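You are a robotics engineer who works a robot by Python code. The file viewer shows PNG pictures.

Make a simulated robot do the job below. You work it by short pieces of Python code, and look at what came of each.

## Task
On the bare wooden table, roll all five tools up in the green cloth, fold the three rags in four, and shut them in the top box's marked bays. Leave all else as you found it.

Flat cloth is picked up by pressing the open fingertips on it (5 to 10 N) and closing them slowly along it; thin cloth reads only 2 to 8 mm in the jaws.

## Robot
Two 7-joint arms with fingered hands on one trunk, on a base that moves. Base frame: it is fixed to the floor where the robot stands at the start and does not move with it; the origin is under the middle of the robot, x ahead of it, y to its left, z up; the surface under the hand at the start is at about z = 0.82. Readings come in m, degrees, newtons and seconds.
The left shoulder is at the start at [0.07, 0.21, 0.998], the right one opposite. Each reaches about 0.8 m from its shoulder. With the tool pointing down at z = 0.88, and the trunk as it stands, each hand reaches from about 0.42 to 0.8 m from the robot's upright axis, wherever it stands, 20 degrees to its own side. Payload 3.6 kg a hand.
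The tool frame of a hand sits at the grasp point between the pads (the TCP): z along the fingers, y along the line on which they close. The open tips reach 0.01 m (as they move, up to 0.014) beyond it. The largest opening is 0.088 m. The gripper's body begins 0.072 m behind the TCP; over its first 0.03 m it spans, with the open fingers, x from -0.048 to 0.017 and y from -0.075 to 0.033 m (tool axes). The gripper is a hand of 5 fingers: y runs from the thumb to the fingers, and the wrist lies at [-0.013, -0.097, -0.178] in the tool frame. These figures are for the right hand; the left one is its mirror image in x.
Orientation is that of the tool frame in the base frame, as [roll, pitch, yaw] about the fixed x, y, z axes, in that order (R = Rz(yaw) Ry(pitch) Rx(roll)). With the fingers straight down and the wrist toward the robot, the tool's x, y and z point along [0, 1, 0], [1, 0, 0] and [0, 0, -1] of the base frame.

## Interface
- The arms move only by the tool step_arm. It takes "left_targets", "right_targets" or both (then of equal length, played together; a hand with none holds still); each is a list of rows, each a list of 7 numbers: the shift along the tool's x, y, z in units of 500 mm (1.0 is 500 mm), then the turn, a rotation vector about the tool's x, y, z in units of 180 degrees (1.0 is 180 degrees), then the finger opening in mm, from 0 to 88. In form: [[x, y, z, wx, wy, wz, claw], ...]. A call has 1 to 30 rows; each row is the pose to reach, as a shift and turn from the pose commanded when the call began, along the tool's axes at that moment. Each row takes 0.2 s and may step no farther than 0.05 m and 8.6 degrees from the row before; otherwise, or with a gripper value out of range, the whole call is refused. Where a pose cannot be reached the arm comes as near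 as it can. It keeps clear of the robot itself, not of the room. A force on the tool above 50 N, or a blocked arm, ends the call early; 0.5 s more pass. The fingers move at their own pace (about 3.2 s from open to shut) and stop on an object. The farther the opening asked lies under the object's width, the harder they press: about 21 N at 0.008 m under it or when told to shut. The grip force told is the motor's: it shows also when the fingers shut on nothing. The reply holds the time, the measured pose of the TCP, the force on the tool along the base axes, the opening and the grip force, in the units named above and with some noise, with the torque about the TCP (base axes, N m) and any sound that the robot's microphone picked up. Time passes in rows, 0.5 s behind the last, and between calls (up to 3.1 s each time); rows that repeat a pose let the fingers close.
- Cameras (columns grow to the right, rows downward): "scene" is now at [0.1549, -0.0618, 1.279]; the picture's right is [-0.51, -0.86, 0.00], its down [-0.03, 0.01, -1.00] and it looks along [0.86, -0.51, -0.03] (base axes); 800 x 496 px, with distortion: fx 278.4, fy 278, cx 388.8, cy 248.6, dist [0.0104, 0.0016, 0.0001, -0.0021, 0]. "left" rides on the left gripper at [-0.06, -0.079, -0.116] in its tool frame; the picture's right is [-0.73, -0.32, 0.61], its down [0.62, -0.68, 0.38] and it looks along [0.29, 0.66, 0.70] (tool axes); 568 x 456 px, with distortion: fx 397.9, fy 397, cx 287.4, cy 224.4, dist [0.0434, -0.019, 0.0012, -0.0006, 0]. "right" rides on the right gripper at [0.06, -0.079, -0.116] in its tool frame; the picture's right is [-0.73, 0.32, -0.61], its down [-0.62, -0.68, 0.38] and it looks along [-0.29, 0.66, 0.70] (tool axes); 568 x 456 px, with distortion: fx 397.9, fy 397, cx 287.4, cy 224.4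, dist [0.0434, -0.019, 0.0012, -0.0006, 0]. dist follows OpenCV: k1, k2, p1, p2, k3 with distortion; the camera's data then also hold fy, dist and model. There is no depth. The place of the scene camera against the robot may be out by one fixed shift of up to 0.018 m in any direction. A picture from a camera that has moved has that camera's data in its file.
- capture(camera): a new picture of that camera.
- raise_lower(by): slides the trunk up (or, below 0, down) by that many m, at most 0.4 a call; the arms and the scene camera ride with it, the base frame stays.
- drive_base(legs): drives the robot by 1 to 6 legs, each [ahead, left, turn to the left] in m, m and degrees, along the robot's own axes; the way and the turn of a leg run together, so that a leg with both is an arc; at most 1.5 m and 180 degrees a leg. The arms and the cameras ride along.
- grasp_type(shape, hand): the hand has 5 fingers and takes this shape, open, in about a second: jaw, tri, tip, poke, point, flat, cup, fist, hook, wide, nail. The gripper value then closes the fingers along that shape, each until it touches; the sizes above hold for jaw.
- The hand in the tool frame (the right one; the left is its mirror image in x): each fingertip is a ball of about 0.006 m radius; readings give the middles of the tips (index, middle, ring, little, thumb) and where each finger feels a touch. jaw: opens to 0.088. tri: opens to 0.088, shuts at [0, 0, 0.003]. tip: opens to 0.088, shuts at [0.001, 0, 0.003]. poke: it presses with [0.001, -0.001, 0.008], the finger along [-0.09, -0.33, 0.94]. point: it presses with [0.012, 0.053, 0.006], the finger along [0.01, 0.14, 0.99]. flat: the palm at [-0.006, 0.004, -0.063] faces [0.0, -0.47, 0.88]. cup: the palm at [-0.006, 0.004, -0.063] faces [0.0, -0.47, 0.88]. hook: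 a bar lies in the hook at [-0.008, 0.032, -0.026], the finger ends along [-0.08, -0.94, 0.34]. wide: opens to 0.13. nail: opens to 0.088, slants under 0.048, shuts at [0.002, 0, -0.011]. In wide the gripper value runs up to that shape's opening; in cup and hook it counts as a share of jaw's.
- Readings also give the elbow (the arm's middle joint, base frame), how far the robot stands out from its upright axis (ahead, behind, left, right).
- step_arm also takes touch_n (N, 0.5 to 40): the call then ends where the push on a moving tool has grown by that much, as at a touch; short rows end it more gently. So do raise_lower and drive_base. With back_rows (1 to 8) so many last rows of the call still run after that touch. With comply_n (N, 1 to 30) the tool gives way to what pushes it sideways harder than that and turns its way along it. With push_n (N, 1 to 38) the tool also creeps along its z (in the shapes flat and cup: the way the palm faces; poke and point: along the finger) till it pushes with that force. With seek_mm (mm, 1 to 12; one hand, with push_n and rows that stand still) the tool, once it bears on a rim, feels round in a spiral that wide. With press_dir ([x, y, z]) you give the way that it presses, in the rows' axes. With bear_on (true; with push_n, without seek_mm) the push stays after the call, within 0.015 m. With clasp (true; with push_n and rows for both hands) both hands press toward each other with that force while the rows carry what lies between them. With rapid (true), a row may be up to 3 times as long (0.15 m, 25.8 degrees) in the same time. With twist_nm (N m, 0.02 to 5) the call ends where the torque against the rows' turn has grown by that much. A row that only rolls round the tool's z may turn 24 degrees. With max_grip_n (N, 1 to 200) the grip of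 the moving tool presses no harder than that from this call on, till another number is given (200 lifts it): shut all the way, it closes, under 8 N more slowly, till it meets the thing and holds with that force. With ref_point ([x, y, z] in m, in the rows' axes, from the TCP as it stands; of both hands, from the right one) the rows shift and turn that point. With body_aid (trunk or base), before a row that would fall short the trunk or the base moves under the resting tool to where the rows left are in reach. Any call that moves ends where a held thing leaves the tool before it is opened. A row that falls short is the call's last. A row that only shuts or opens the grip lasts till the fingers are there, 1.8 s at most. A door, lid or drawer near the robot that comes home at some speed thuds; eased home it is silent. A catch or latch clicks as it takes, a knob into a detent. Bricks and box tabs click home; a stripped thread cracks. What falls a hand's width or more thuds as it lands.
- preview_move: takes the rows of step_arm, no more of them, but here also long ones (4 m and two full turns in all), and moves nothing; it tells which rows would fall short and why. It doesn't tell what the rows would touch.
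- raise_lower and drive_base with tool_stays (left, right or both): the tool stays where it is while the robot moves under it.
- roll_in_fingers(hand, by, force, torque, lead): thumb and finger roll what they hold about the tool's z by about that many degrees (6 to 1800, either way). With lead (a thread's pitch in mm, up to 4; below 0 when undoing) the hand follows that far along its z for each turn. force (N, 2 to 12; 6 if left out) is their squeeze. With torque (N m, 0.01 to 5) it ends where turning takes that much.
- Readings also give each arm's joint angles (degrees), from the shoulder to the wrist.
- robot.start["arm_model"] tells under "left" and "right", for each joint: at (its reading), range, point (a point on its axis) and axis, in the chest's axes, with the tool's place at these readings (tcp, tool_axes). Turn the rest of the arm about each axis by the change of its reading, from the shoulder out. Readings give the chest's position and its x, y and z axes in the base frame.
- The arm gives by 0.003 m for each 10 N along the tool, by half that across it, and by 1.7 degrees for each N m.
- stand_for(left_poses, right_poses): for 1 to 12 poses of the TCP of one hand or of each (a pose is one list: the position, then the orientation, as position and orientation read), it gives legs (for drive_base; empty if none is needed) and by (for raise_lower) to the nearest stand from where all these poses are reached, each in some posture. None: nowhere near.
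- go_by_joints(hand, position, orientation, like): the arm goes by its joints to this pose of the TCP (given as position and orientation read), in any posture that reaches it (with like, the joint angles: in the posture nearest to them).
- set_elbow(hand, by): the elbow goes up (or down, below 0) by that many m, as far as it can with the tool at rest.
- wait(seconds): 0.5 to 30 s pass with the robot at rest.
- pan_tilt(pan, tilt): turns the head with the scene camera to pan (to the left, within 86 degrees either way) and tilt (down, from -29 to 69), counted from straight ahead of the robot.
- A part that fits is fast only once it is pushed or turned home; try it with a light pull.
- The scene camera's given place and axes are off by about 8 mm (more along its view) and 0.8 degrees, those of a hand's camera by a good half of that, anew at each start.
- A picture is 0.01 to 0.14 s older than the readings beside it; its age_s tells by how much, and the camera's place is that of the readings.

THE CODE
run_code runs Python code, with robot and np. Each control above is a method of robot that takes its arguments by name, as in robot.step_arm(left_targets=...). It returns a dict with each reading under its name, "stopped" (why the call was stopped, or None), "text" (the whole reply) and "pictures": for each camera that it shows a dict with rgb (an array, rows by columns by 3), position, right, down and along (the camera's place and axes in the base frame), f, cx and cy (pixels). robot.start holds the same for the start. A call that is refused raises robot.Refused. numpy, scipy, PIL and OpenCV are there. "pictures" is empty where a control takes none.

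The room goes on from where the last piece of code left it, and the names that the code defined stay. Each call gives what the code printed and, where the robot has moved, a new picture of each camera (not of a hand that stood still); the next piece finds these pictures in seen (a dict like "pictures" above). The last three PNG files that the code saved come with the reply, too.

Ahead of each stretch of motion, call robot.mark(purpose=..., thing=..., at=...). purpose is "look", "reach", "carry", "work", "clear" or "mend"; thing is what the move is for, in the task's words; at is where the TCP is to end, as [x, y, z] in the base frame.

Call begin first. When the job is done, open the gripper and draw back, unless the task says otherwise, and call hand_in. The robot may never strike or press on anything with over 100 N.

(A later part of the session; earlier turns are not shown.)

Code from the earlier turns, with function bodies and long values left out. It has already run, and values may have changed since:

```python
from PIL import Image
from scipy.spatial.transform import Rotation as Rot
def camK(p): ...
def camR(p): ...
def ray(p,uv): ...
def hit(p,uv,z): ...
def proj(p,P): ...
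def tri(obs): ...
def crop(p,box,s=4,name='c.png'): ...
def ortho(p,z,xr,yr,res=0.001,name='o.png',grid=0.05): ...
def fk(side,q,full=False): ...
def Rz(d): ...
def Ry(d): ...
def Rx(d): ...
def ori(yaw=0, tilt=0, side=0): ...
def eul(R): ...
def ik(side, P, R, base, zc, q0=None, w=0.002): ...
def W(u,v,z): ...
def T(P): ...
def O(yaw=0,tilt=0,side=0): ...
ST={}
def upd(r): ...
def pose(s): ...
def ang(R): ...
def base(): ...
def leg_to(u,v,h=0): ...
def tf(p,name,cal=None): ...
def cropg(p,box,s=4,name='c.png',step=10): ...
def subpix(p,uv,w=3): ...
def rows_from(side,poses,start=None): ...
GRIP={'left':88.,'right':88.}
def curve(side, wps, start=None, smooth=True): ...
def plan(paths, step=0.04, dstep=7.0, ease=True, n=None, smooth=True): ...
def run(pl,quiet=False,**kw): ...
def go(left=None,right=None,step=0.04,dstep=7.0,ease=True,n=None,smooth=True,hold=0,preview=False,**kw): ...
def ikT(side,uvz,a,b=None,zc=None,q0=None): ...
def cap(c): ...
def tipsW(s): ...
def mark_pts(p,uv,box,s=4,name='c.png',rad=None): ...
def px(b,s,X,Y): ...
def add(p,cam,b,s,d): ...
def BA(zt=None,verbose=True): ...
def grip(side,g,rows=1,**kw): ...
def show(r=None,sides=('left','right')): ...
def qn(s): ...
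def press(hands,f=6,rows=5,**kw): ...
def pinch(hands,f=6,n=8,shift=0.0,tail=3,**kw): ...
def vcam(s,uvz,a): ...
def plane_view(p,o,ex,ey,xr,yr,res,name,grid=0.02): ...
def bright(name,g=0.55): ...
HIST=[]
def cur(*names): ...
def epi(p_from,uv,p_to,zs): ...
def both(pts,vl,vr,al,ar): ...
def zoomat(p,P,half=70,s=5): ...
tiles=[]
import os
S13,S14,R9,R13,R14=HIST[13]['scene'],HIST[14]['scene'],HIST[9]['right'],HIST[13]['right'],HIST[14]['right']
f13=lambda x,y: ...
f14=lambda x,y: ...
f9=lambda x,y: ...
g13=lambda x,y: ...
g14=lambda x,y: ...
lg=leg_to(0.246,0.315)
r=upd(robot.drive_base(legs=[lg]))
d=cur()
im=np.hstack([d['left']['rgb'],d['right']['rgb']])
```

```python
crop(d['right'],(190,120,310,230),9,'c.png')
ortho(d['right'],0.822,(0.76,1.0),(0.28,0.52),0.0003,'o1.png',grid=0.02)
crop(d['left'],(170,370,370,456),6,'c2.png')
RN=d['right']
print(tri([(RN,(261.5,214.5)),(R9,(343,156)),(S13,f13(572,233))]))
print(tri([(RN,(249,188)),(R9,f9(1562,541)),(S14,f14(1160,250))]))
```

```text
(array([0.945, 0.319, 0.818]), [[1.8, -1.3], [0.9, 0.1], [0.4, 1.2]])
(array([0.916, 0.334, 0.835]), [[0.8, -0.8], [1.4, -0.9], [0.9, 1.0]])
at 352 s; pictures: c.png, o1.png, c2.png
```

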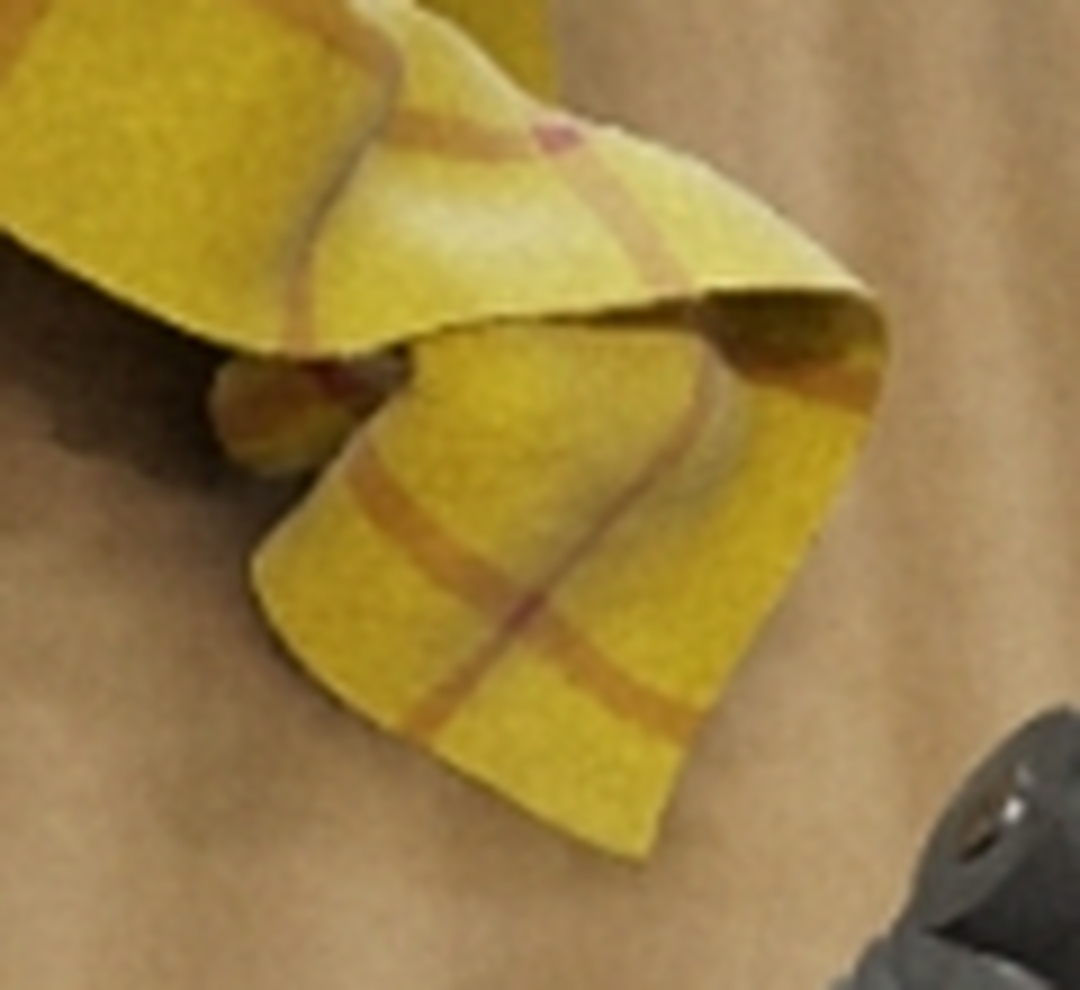

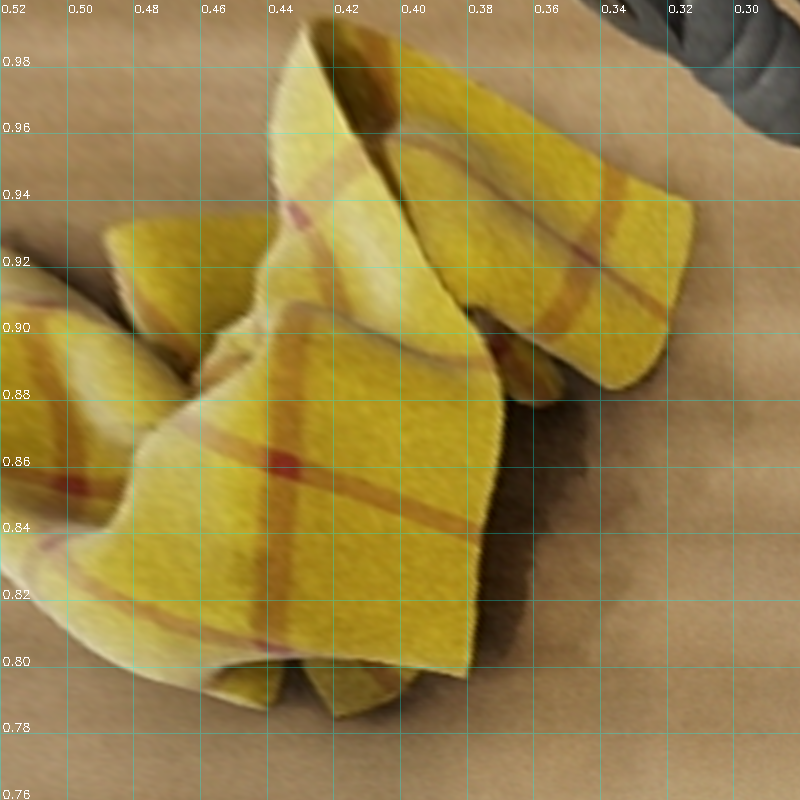

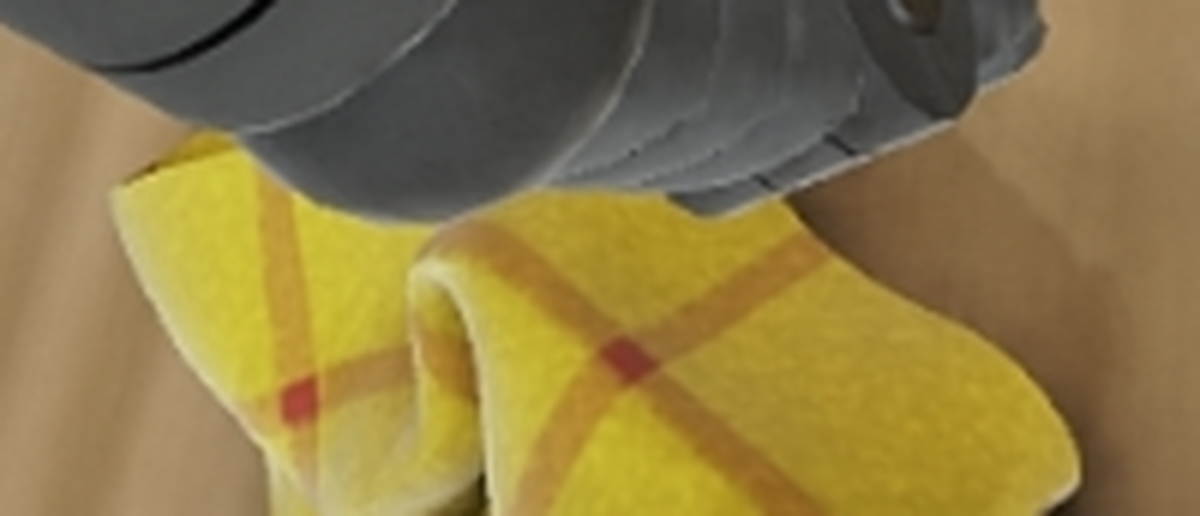

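```python
Lw=[((0.735,0.40,1.0),(-58,4,0),34),((0.75,0.45,0.985),(-60,3,0),34)]
Rw=[((0.90,0.285,0.93),(68,2,-6),30),((0.933,0.335,0.872),(70,1,-9),30)]
r=go(left=Lw+[((0.75,0.455,0.98),(-60,3,0),34)],right=Rw+[((0.936,0.343,0.832),(70,1,-9),30)],preview=True)
```

```text
10 rows; right hand would fall short: row 9, 10 (row 9: the arm is stretched; short by 0.023 m and 0.0 degrees; the last pose is in reach with the trunk moved by -0.1 m; with body_aid the robot looks for a place from which the rows are in reach)
left fingertips at the last pose, as now bent (base frame): [[0.717, 0.49, 0.978], [0.729, 0.498, 0.978], [0.72, 0.534, 1.027], [0.728, 0.541, 1.032], [0.692, 0.537, 0.976]]
right fingertips at the last pose, as now bent (base frame): [[0.904, 0.447, 0.828], [0.917, 0.444, 0.829], [0.915, 0.41, 0.88], [0.923, 0.407, 0.888], [0.897, 0.395, 0.829]]
at 352 s; pictures: scene
```

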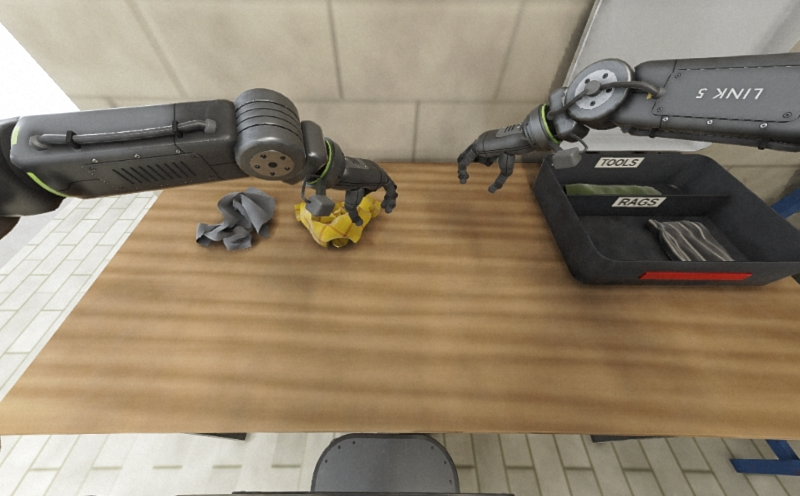

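```python
for yw,sd,tl in [(66,-15,1),(62,-18,1),(62,-15,4)]:
    Rw=[((0.90,0.285,0.93),(yw,2,sd*0.7),30),((0.933,0.335,0.872),(yw,tl,sd),30),((0.936,0.343,0.829),(yw,tl,sd),30)]
    r=go(right=Rw,preview=True)
```

```text
10 rows; every row is in reach
right fingertips at the last pose, as now bent (base frame): [[0.906, 0.447, 0.825], [0.919, 0.443, 0.827], [0.909, 0.411, 0.879], [0.916, 0.407, 0.887], [0.895, 0.396, 0.826]]
10 rows; every row is in reach
right fingertips at the last pose, as now bent (base frame): [[0.908, 0.447, 0.824], [0.921, 0.441, 0.828], [0.906, 0.412, 0.879], [0.912, 0.408, 0.888], [0.894, 0.396, 0.826]]
10 rows; every row is in reach
right fingertips at the last pose, as now bent (base frame): [[0.907, 0.447, 0.826], [0.92, 0.442, 0.829], [0.907, 0.408, 0.878], [0.914, 0.404, 0.886], [0.894, 0.396, 0.825]]
at 352 s; pictures: scene
```

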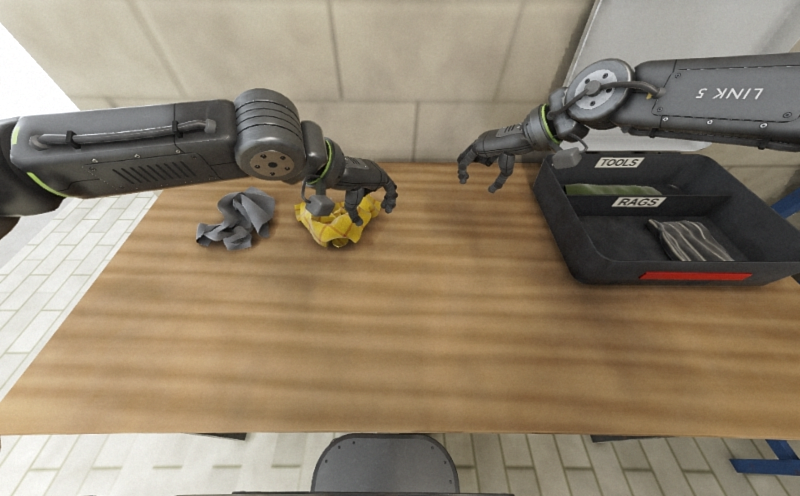

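```python
Lw=[((0.735,0.40,1.0),(-58,4,0),34),((0.75,0.45,0.985),(-60,3,0),34)]
Rw=[((0.895,0.275,0.925),(65,2,-11),30),((0.932,0.328,0.858),(66,2,-15),30)]
robot.mark(purpose='reach',thing='yellow rag, far corner',at=W(0.936,0.343,0.83).tolist())
r=go(left=Lw,right=Rw)
d=cur()
im=np.hstack([d['left']['rgb'],d['right']['rgb']]); Image.fromarray(im).resize((1704,684),Image.LANCZOS).save('h.png')
ortho(d['right'],0.823,(0.86,1.0),(0.28,0.44),0.0002,'o1.png',grid=0.02)
```

```text
left uvz [0.7504, 0.4466, 0.9853] ang [-59.8   3.2   0.2] w 0.0348 g 0.1 F [-0.1, 0.2, 0.6] q [90, 58, -90, 110, 96, -50, -10]
right uvz [0.9328, 0.3246, 0.8575] ang [ 66.1   2.2 -14.9] w 0.0304 g 0.1 F [0.0, -0.3, -0.9] q [87, 1, -122, 40, -47, 28, 129]
at 355 s; pictures: scene, right, left, h.png, o1.png
```

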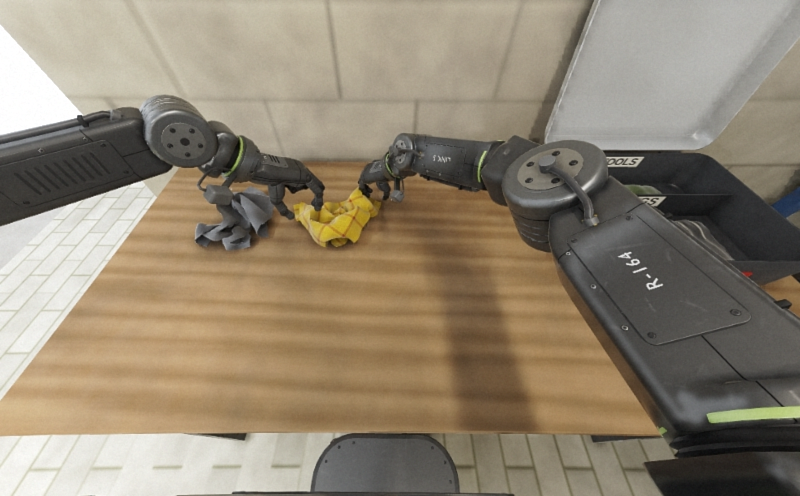

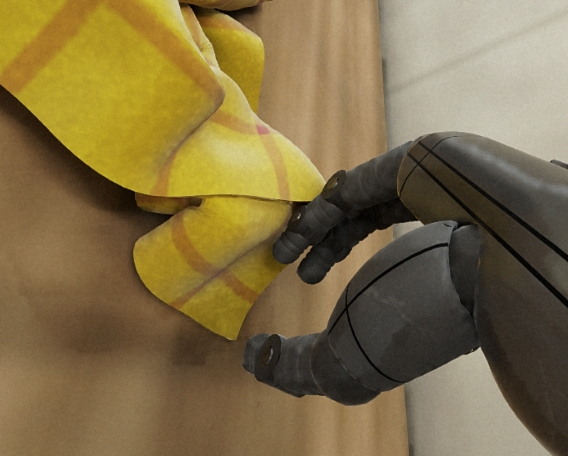

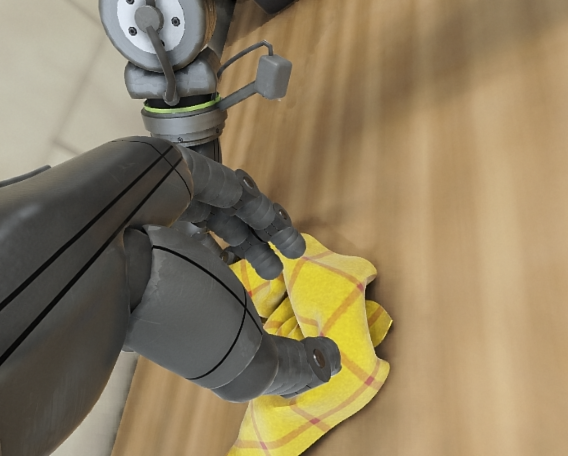

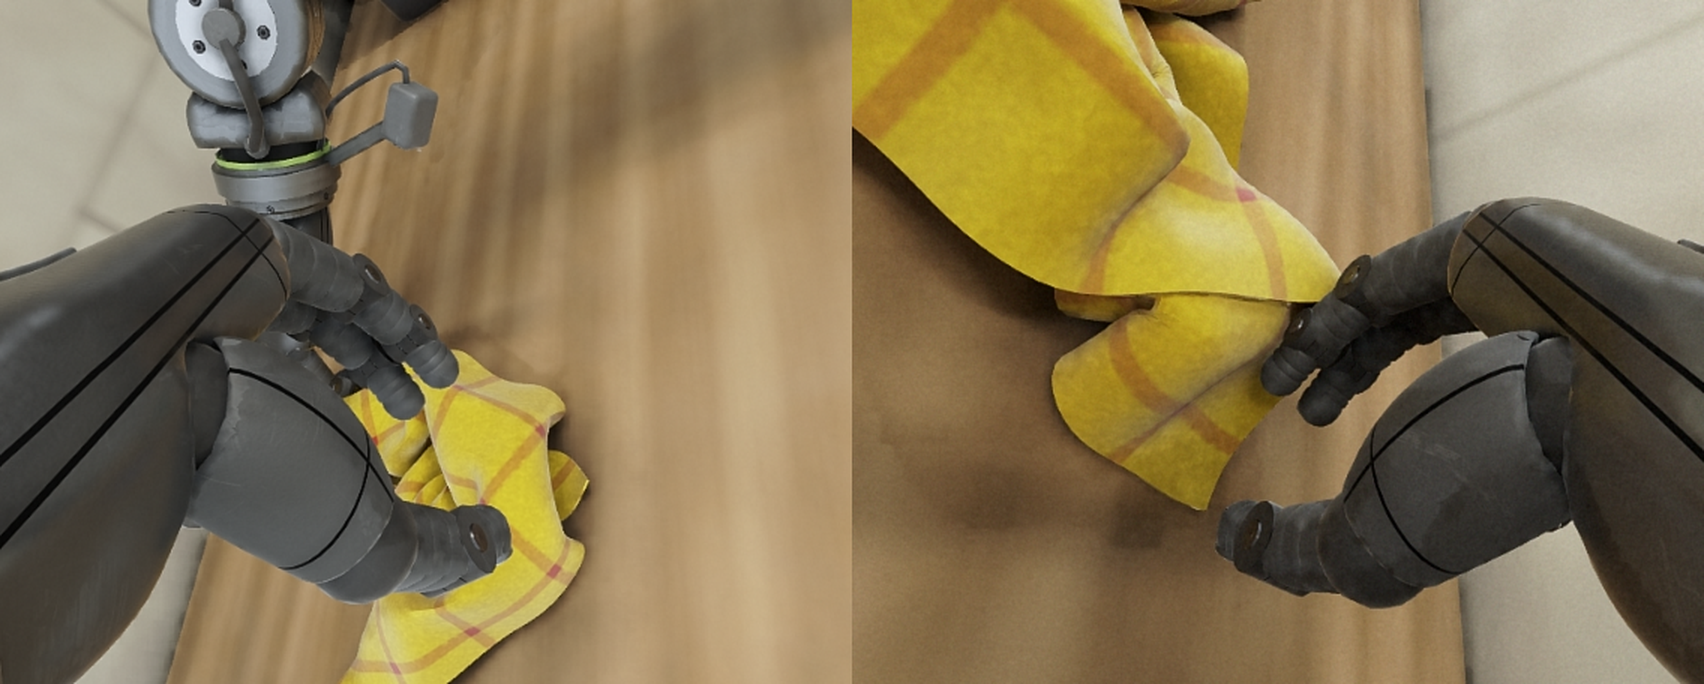

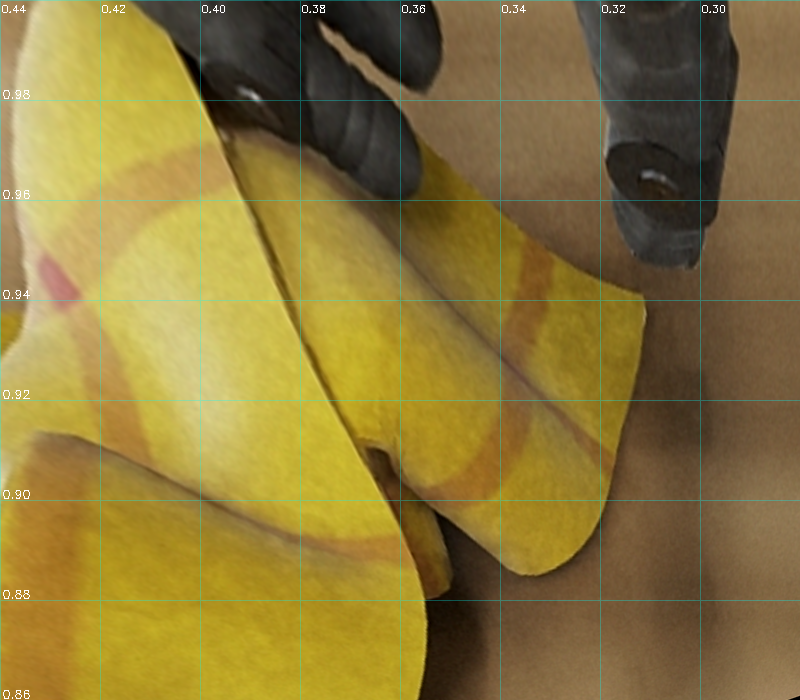

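```python
print(tri([(d['right'],(289,206)),(RN,(190+705/9,120+345/9))]),tri([(d['right'],(252,302)),(RN,(190+695/9,120+730/9)),(R9,(200+455/3,440/3))]))
r=go(right=[((0.9365,0.337,0.833),(66,2,-15),30)],n=3)
r=press(['right'],6,3)
robot.mark(purpose='work',thing='yellow rag: pinch the corner',at=W(0.937,0.338,0.829).tolist())
r=pinch(['right'],6,n=8,shift=0.0,max_grip_n=14)
d=cur()
im=np.hstack([d['left']['rgb'],d['right']['rgb']]); Image.fromarray(im).resize((1704,684),Image.LANCZOS).save('h.png')
print(np.round(ST['right_fingertips'],4))
```

```text
(array([0.921, 0.356, 0.865]), [[0.6, -0.4], [-0.2, 0.2]]) (array([0.946, 0.329, 0.827]), [[2.8, -1.0], [0.5, 1.1], [-1.5, -0.8]])
right uvz [0.9362, 0.3378, 0.8328] ang [ 65.7   2.1 -14.8] w 0.0303 g 0.0 F [0.1, -0.5, -0.7] q [80, -5, -119, 27, -46, 31, 123]
right uvz [0.9378, 0.3379, 0.8311] ang [ 65.7   2.2 -14.9] w 0.0304 g 0.1 F [-2.3, 0.3, 8.9] q [78, -7, -116, 21, -45, 34, 119]
   {'right_mean force': [-1.07, -0.4, 4.05]}
STOPPED: stopped in row 7 (right hand): the held thing left the tool; the commanded pose is now the measured one
right uvz [0.9394, 0.3385, 0.8303] ang [ 65.8   1.8 -15. ] w 0.0071 g 14.1 F [-0.4, -0.2, 0.3] q [78, -8, -116, 19, -45, 34, 119]
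   {'right_mean force': [-0.05, 0.24, 4.87]}
[[ 0.007  0.006  0.002]
 [-0.008  0.006  0.001]
 [-0.021 -0.006 -0.048]
 [-0.03  -0.007 -0.053]
 [-0.001 -0.002 -0.001]]
at 360 s; pictures: scene, right, h.png
```

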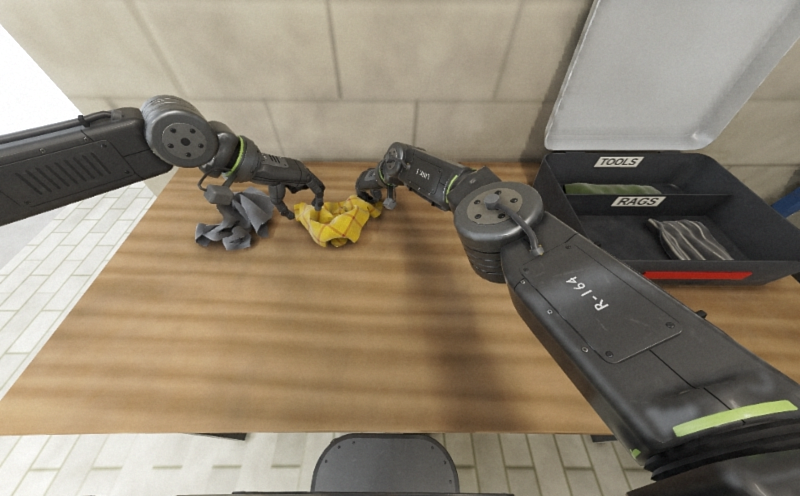

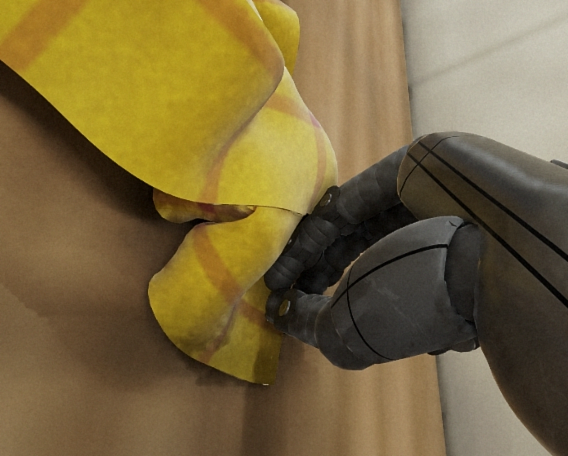

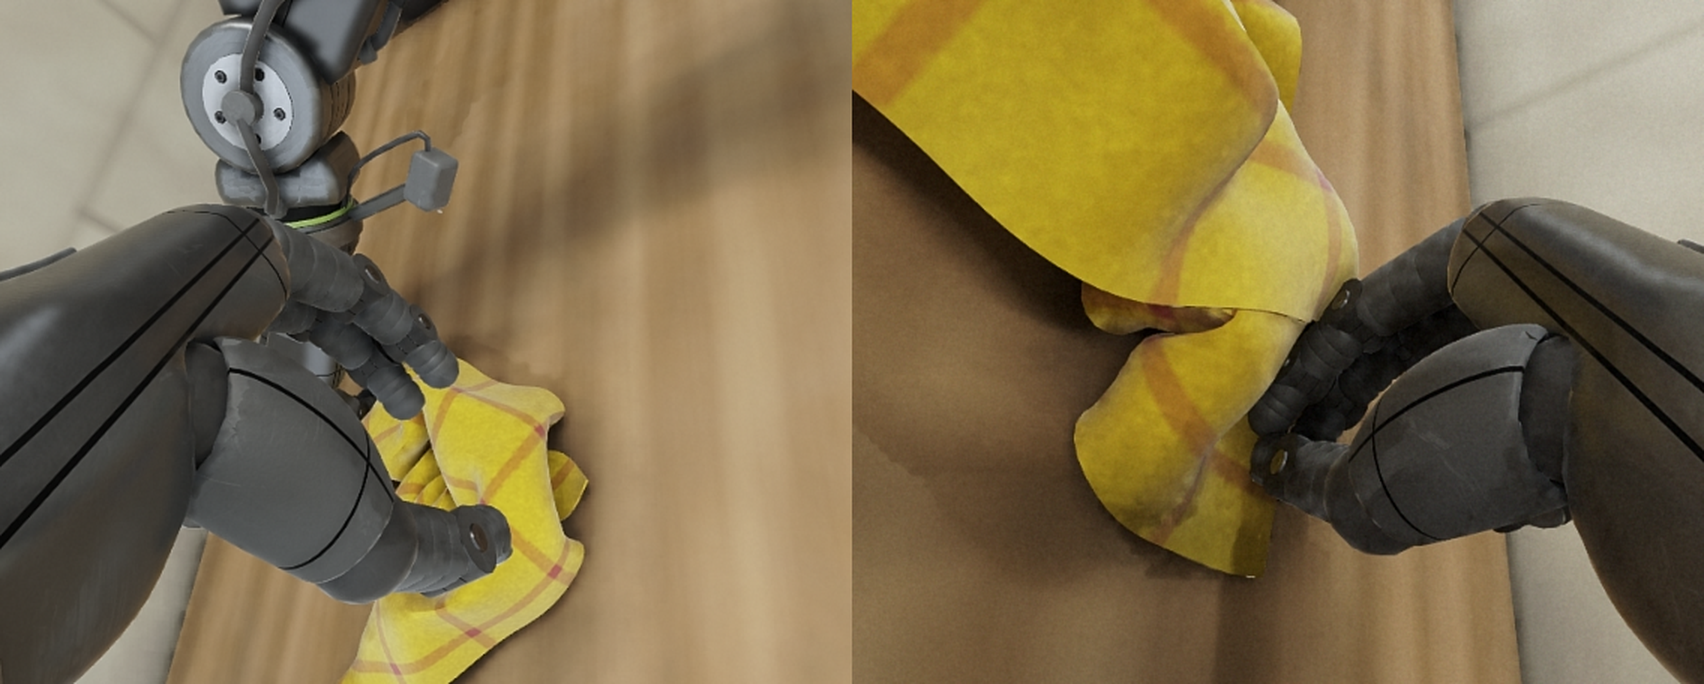

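```python
ortho(d['right'],0.823,(0.86,1.0),(0.26,0.42),0.0002,'o1.png',grid=0.02)
print(np.round([T(x) for x in tipsW('right')],4)); print(ST.get('right_touch'))
crop(d['scene'],(290,160,410,260),8,'c.png')
```

```text
[[0.936 0.347 0.827]
 [0.949 0.341 0.831]
 [0.943 0.328 0.882]
 [0.95  0.325 0.889]
 [0.939 0.336 0.831]]
[[0.0065, 0.0205, -0.0152], None, None, None, [0.001, -0.0042, -0.0125]]
at 360 s; pictures: o1.png, c.png
```

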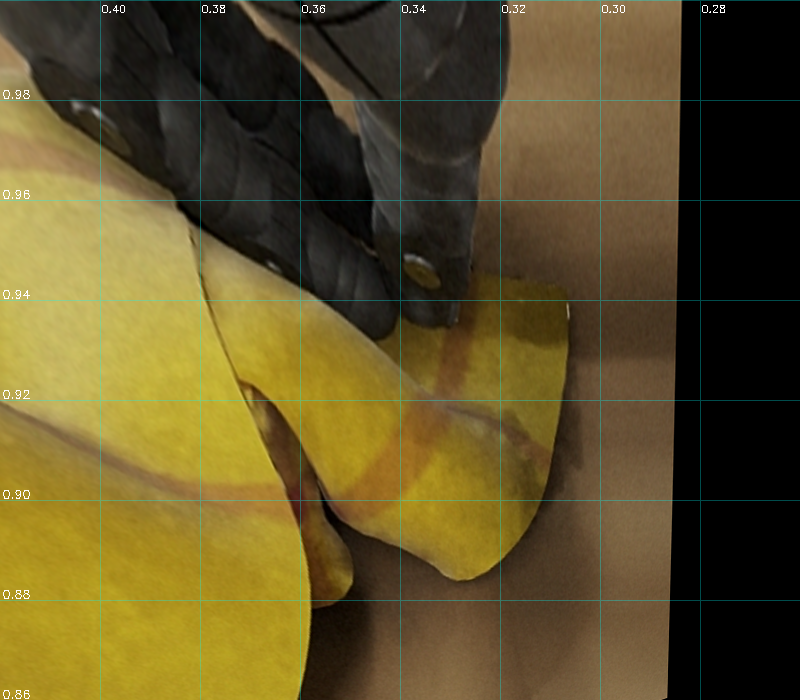

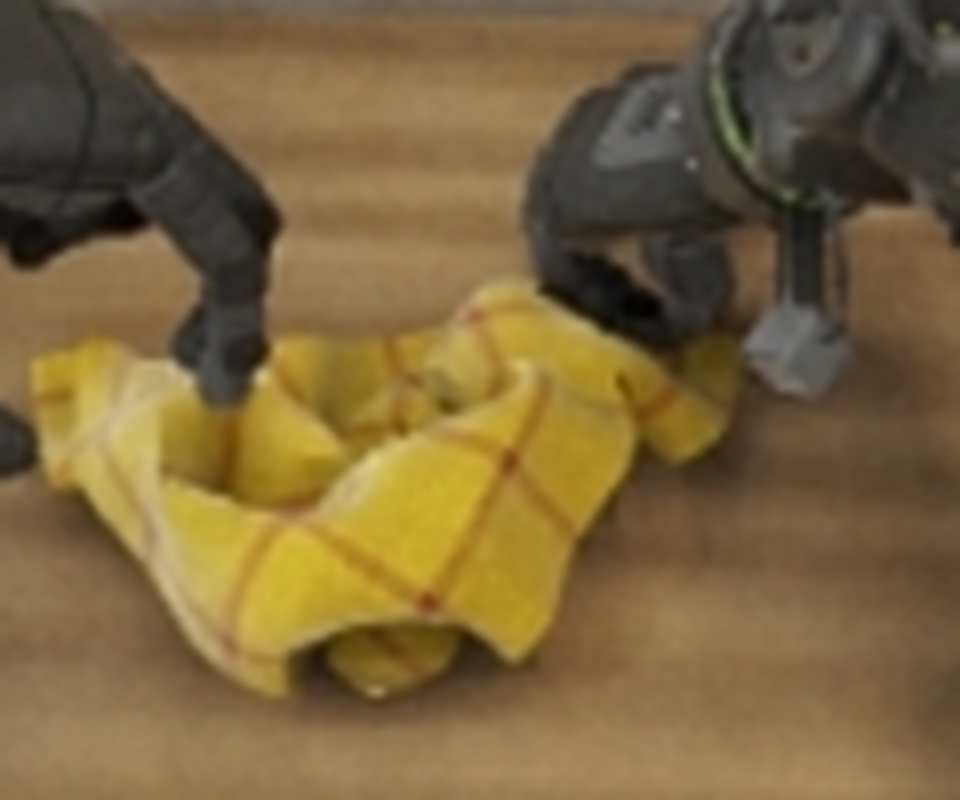

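```python
GRIP['right']=8
robot.mark(purpose='mend',thing='yellow rag: pinch the corner again',at=W(0.934,0.336,0.829).tolist())
r=go(right=[((0.937,0.336,0.842),(64,4,-13),20),((0.934,0.335,0.842),(62,5,-12),34),((0.934,0.336,0.833),(62,5,-12),34)],n=8,ease=False)
r=press(['right'],7,3)
print(np.round([T(x) for x in tipsW('right')],4)[[0,1,4]], r.get('right_touch'))
d=cur('right','scene')
Image.fromarray(d['right']['rgb']).resize((1136,912),Image.LANCZOS).save('h.png')
```

```text
right uvz [0.9332, 0.3347, 0.8327] ang [ 61.9   5.1 -12. ] w 0.033 g 0.0 F [0.3, -0.3, -1.0] q [80, -1, -114, 34, -52, 28, 130]
right uvz [0.9341, 0.3346, 0.8315] ang [ 61.9   4.8 -12.1] w 0.0347 g 0.2 F [-1.9, -0.3, 8.5] q [79, -2, -113, 30, -51, 30, 128]
   touch [None, None, None, None, [0.0028, -0.0261, 0.0102]]
   {'right_mean force': [-1.11, -0.67, 5.08]}
[[0.939 0.358 0.829]
 [0.952 0.352 0.832]
 [0.924 0.313 0.827]] [None, None, None, None, [0.0028, -0.0261, 0.0102]]
at 364 s; pictures: scene, right, h.png
```

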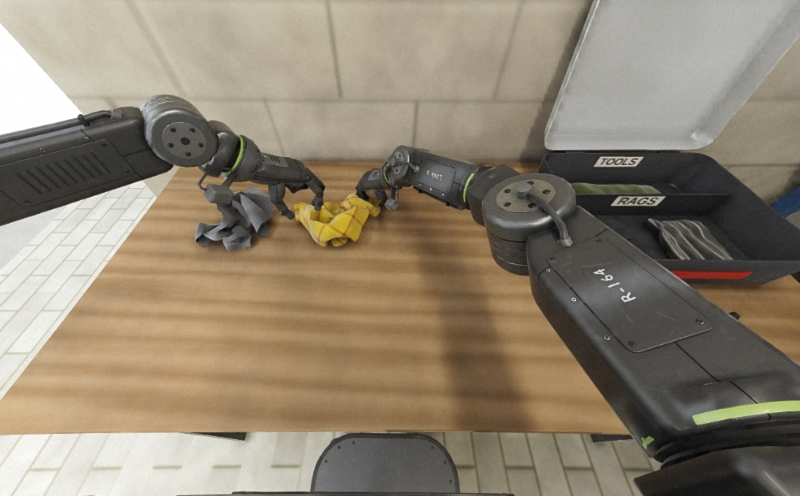

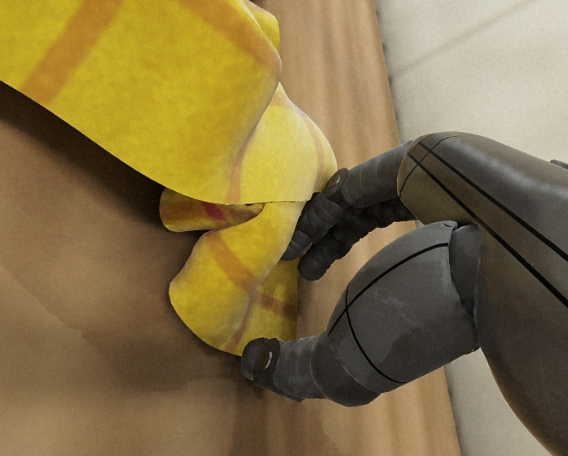

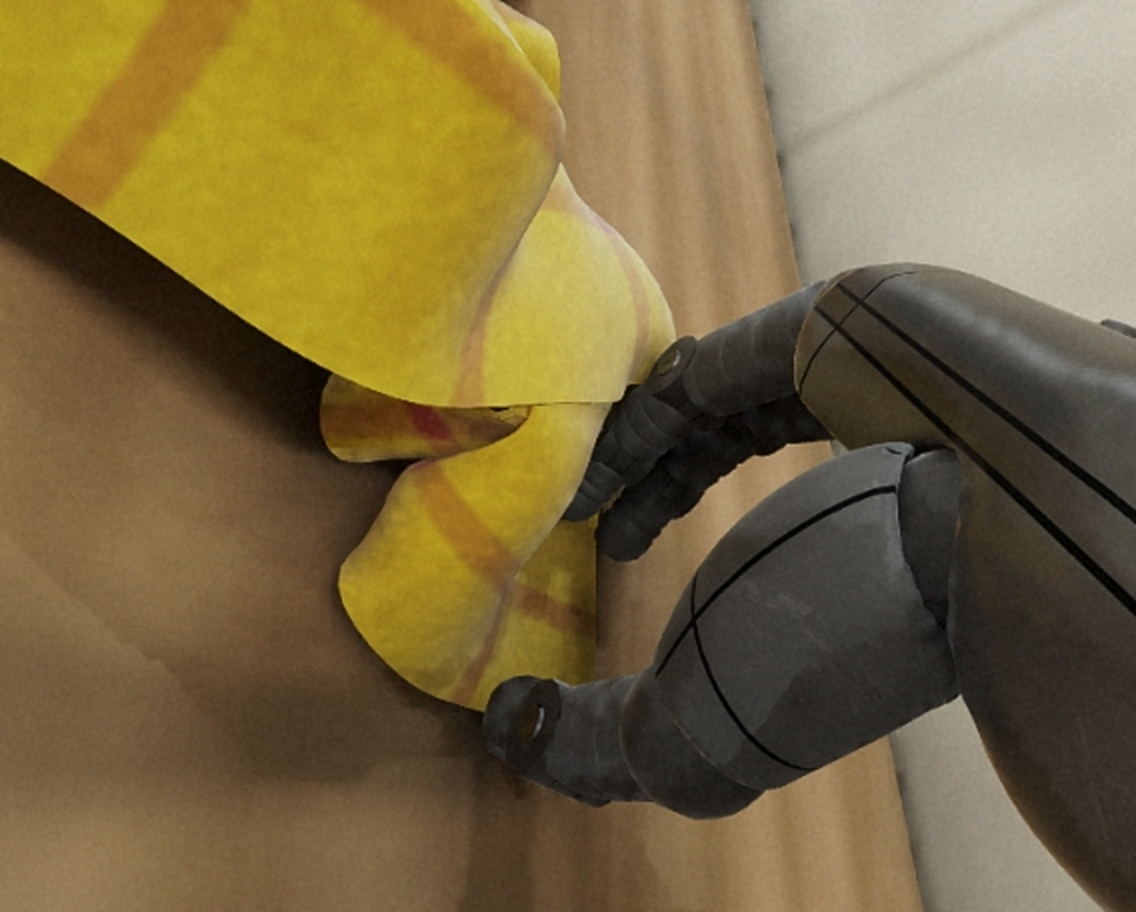

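```python
def pinch2(hands,f=7,n=9,tilts=(2.5,7),pre=2,tail=3,shift=0.0,**kw):
    a={}
    for s in hands:
        P,R=pose(s); y,t,sd=ang(R); g0=GRIP[s]; rows=[]
        tl=tilts[s] if isinstance(tilts,dict) else tilts
        for i in range(pre+n+tail):
            k=min(1,max(0,(i+1-pre)/n)); kk=min(1,max(0,(i-pre)/n))
            tt=tl[0]+(tl[1]-tl[0])*min(1,kk*1.25)**1.8
            rv=Rot.from_matrix(R.T@O(y,tt,sd)).as_rotvec()/np.pi
            rows.append([0,shift*k/0.5,0,*rv.tolist(),float(g0*(1-k))])
        a[s+'_targets']=rows; GRIP[s]=0
    r=upd(robot.step_arm(**a,push_n=f,**kw)); show(r,hands); return r
r=pinch2(['right'],8,n=9,tilts=(2.6,7.5),pre=2,shift=0.002,max_grip_n=14)
print(np.round([T(x) for x in tipsW('right')],4)[[0,1,4]], r.get('right_touch'))
d=cur('right','scene')
Image.fromarray(d['right']['rgb']).resize((1136,912),Image.LANCZOS).save('h.png')
```

```text
right uvz [0.9363, 0.3364, 0.8293] ang [ 62.    8.1 -11.9] w 0.0083 g 14.4 F [-0.3, 0.3, 7.5] q [78, -1, -109, 31, -50, 28, 123]
   touch [[0.0098, 0.0102, 0.0091], None, None, None, None]
   {'right_mean force': [-0.05, -0.25, 8.03]}
[[0.936 0.348 0.826]
 [0.947 0.342 0.83 ]
 [0.934 0.334 0.828]] [[0.0098, 0.0102, 0.0091], None, None, None, None]
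at 368 s; pictures: scene, right, h.png
```

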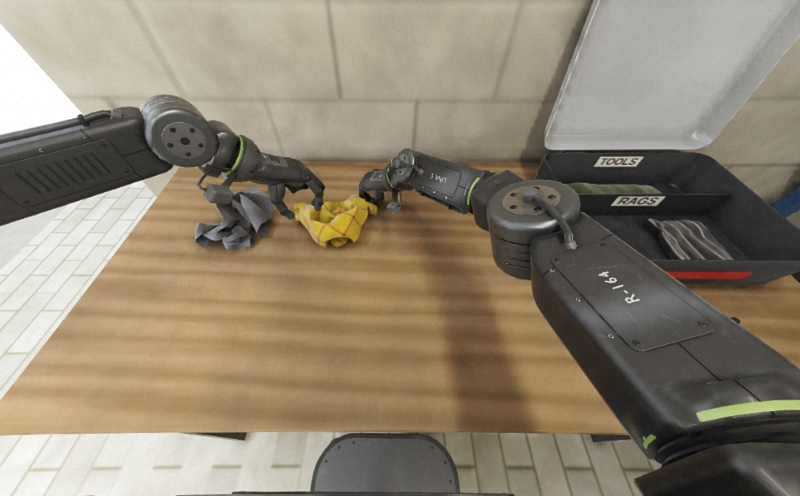

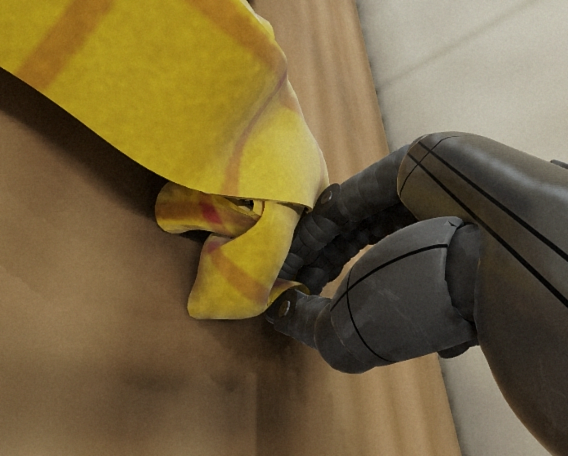

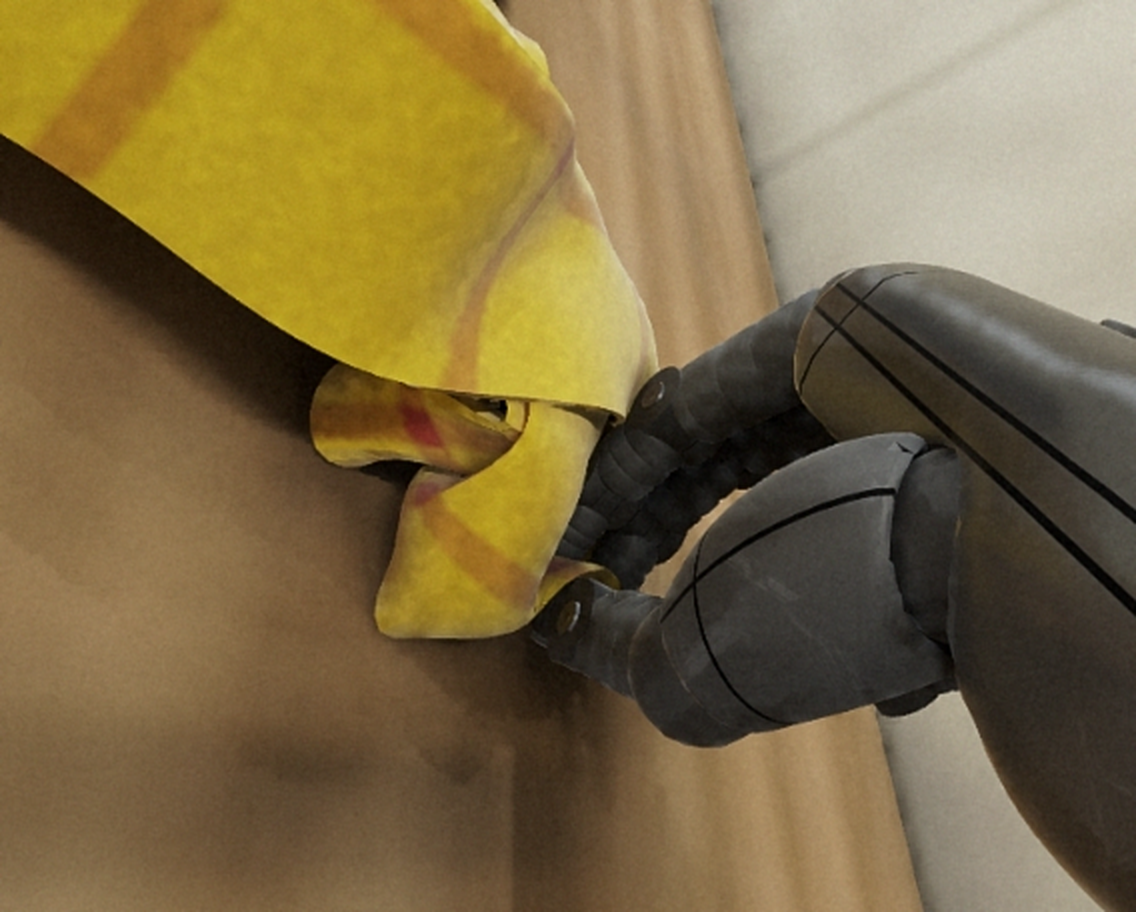

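```python
robot.mark(purpose='work',thing='yellow rag: draw its edge out',at=W(0.87,0.15,0.875).tolist())
r=go(right=[((0.932,0.318,0.845),(63,6,-11),0),((0.905,0.24,0.868),(68,4,-6),0),((0.87,0.15,0.875),(74,3,-2),0)],step=0.022)
d=cur()
im=np.hstack([d['left']['rgb'],d['right']['rgb']]); Image.fromarray(im).resize((1704,684),Image.LANCZOS).save('h.png')
crop(d['scene'],(280,150,500,280),6,'c.png')
```

```text
right uvz [0.8692, 0.1495, 0.8716] ang [74.   3.  -1.9] w 0.0048 g 6.1 F [-0.3, 1.0, -0.6] q [86, 33, -107, 60, -46, 48, 112]
at 372 s; pictures: scene, right, h.png, c.png
```

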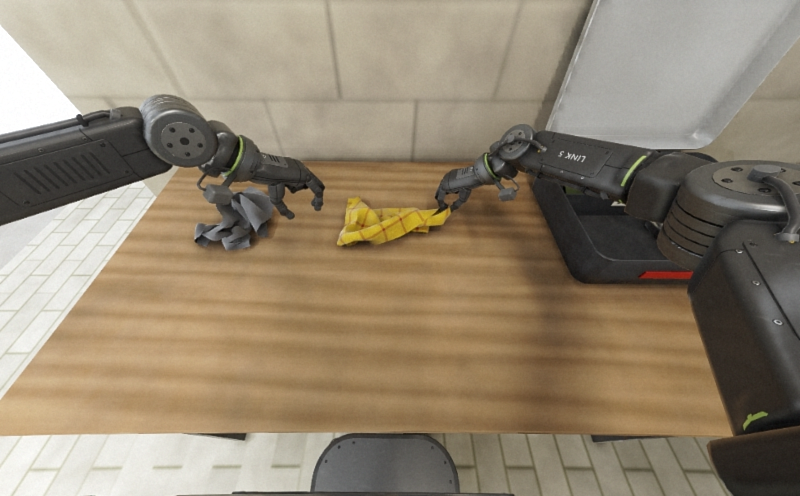

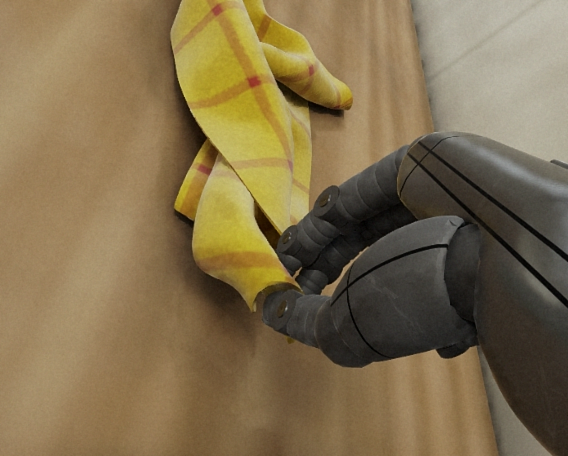

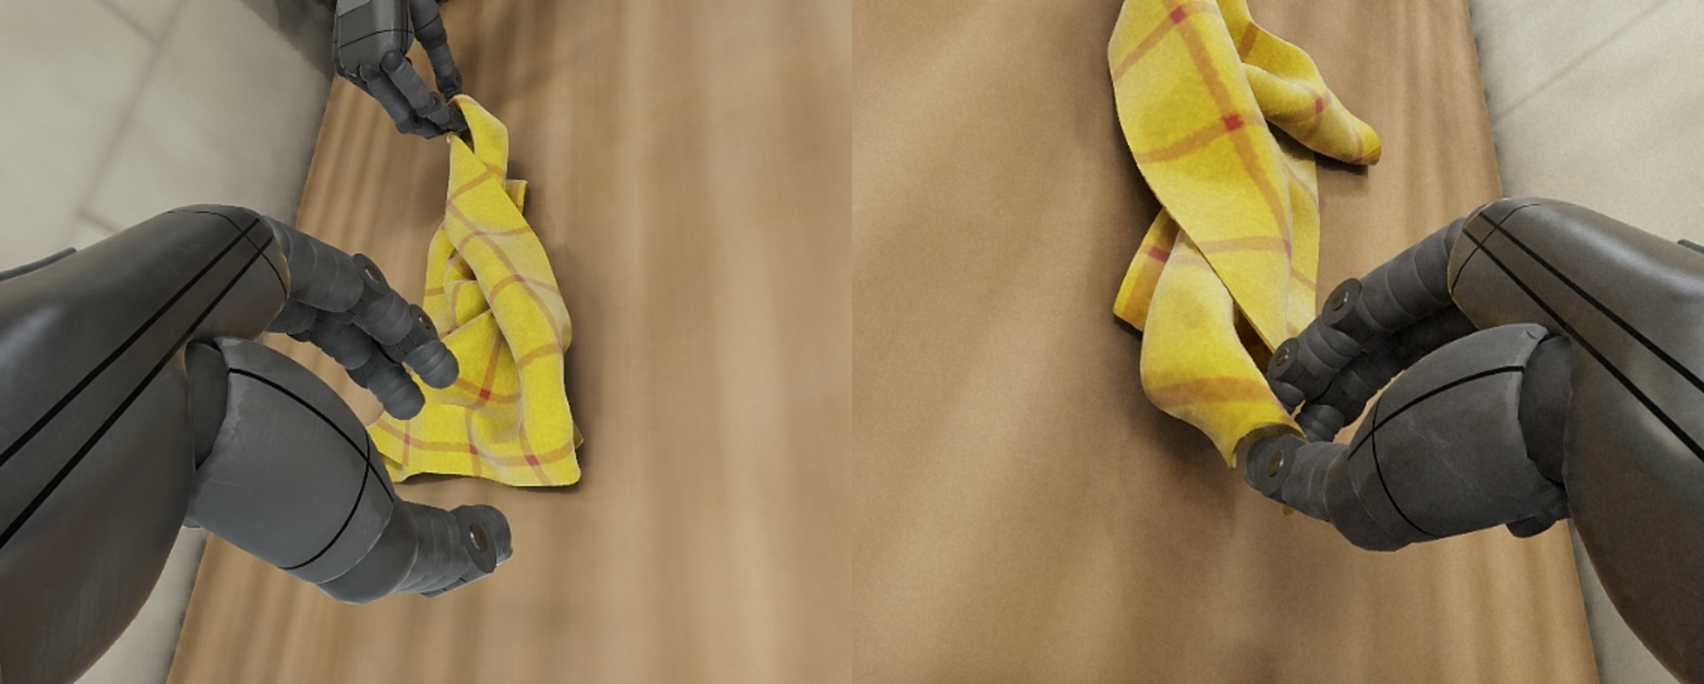

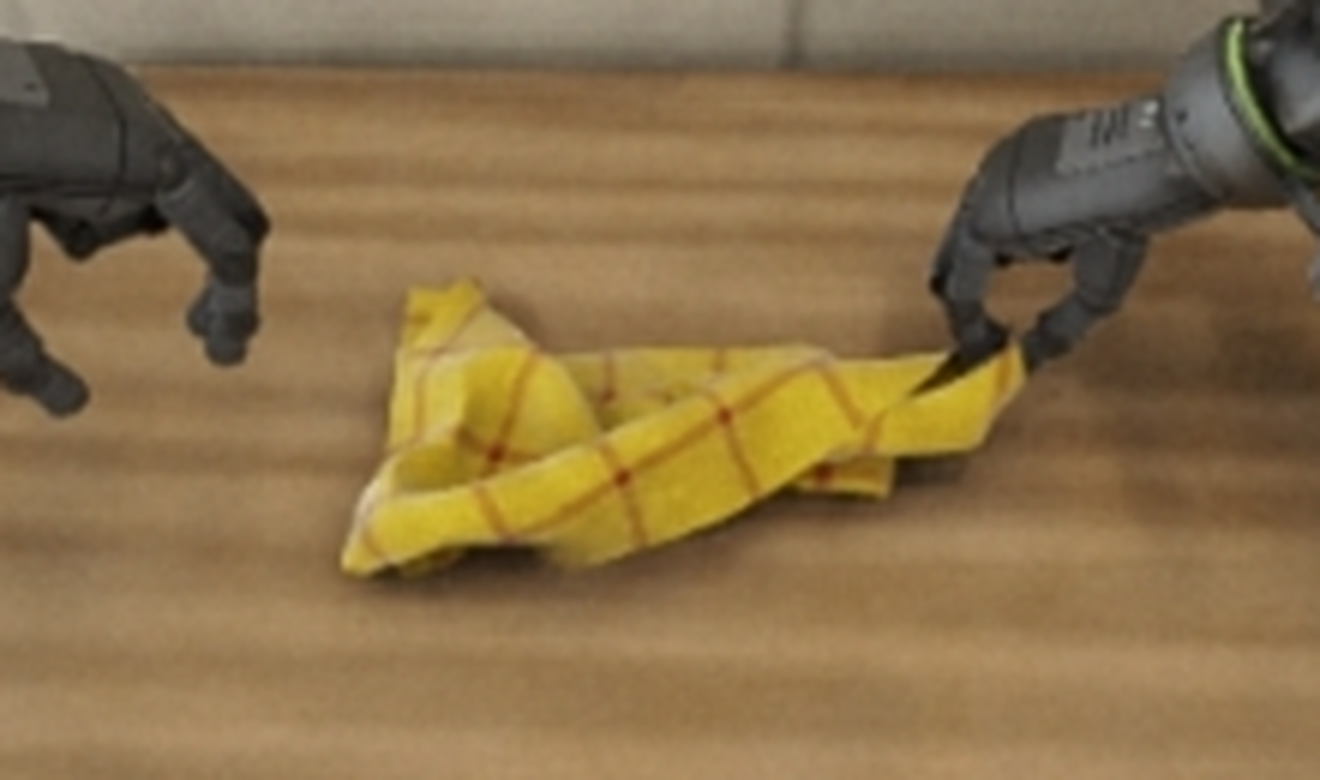

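```python
print(np.round(ST['right_fingertips'],4))
d=cur()
crop(d['left'],(230,50,430,340),4,'c1.png')
ortho(d['scene'],0.825,(0.74,0.98),(0.10,0.48),0.0003,'o1.png',grid=0.02)
ortho(d['left'],0.825,(0.74,0.98),(0.10,0.48),0.0003,'o2.png',grid=0.02)
```

```text
[[ 0.007  0.009  0.003]
 [-0.006  0.008  0.003]
 [-0.021 -0.003 -0.055]
 [-0.031 -0.005 -0.058]
 [ 0.    -0.005  0.001]]
at 372 s; pictures: c1.png, o1.png, o2.png
```

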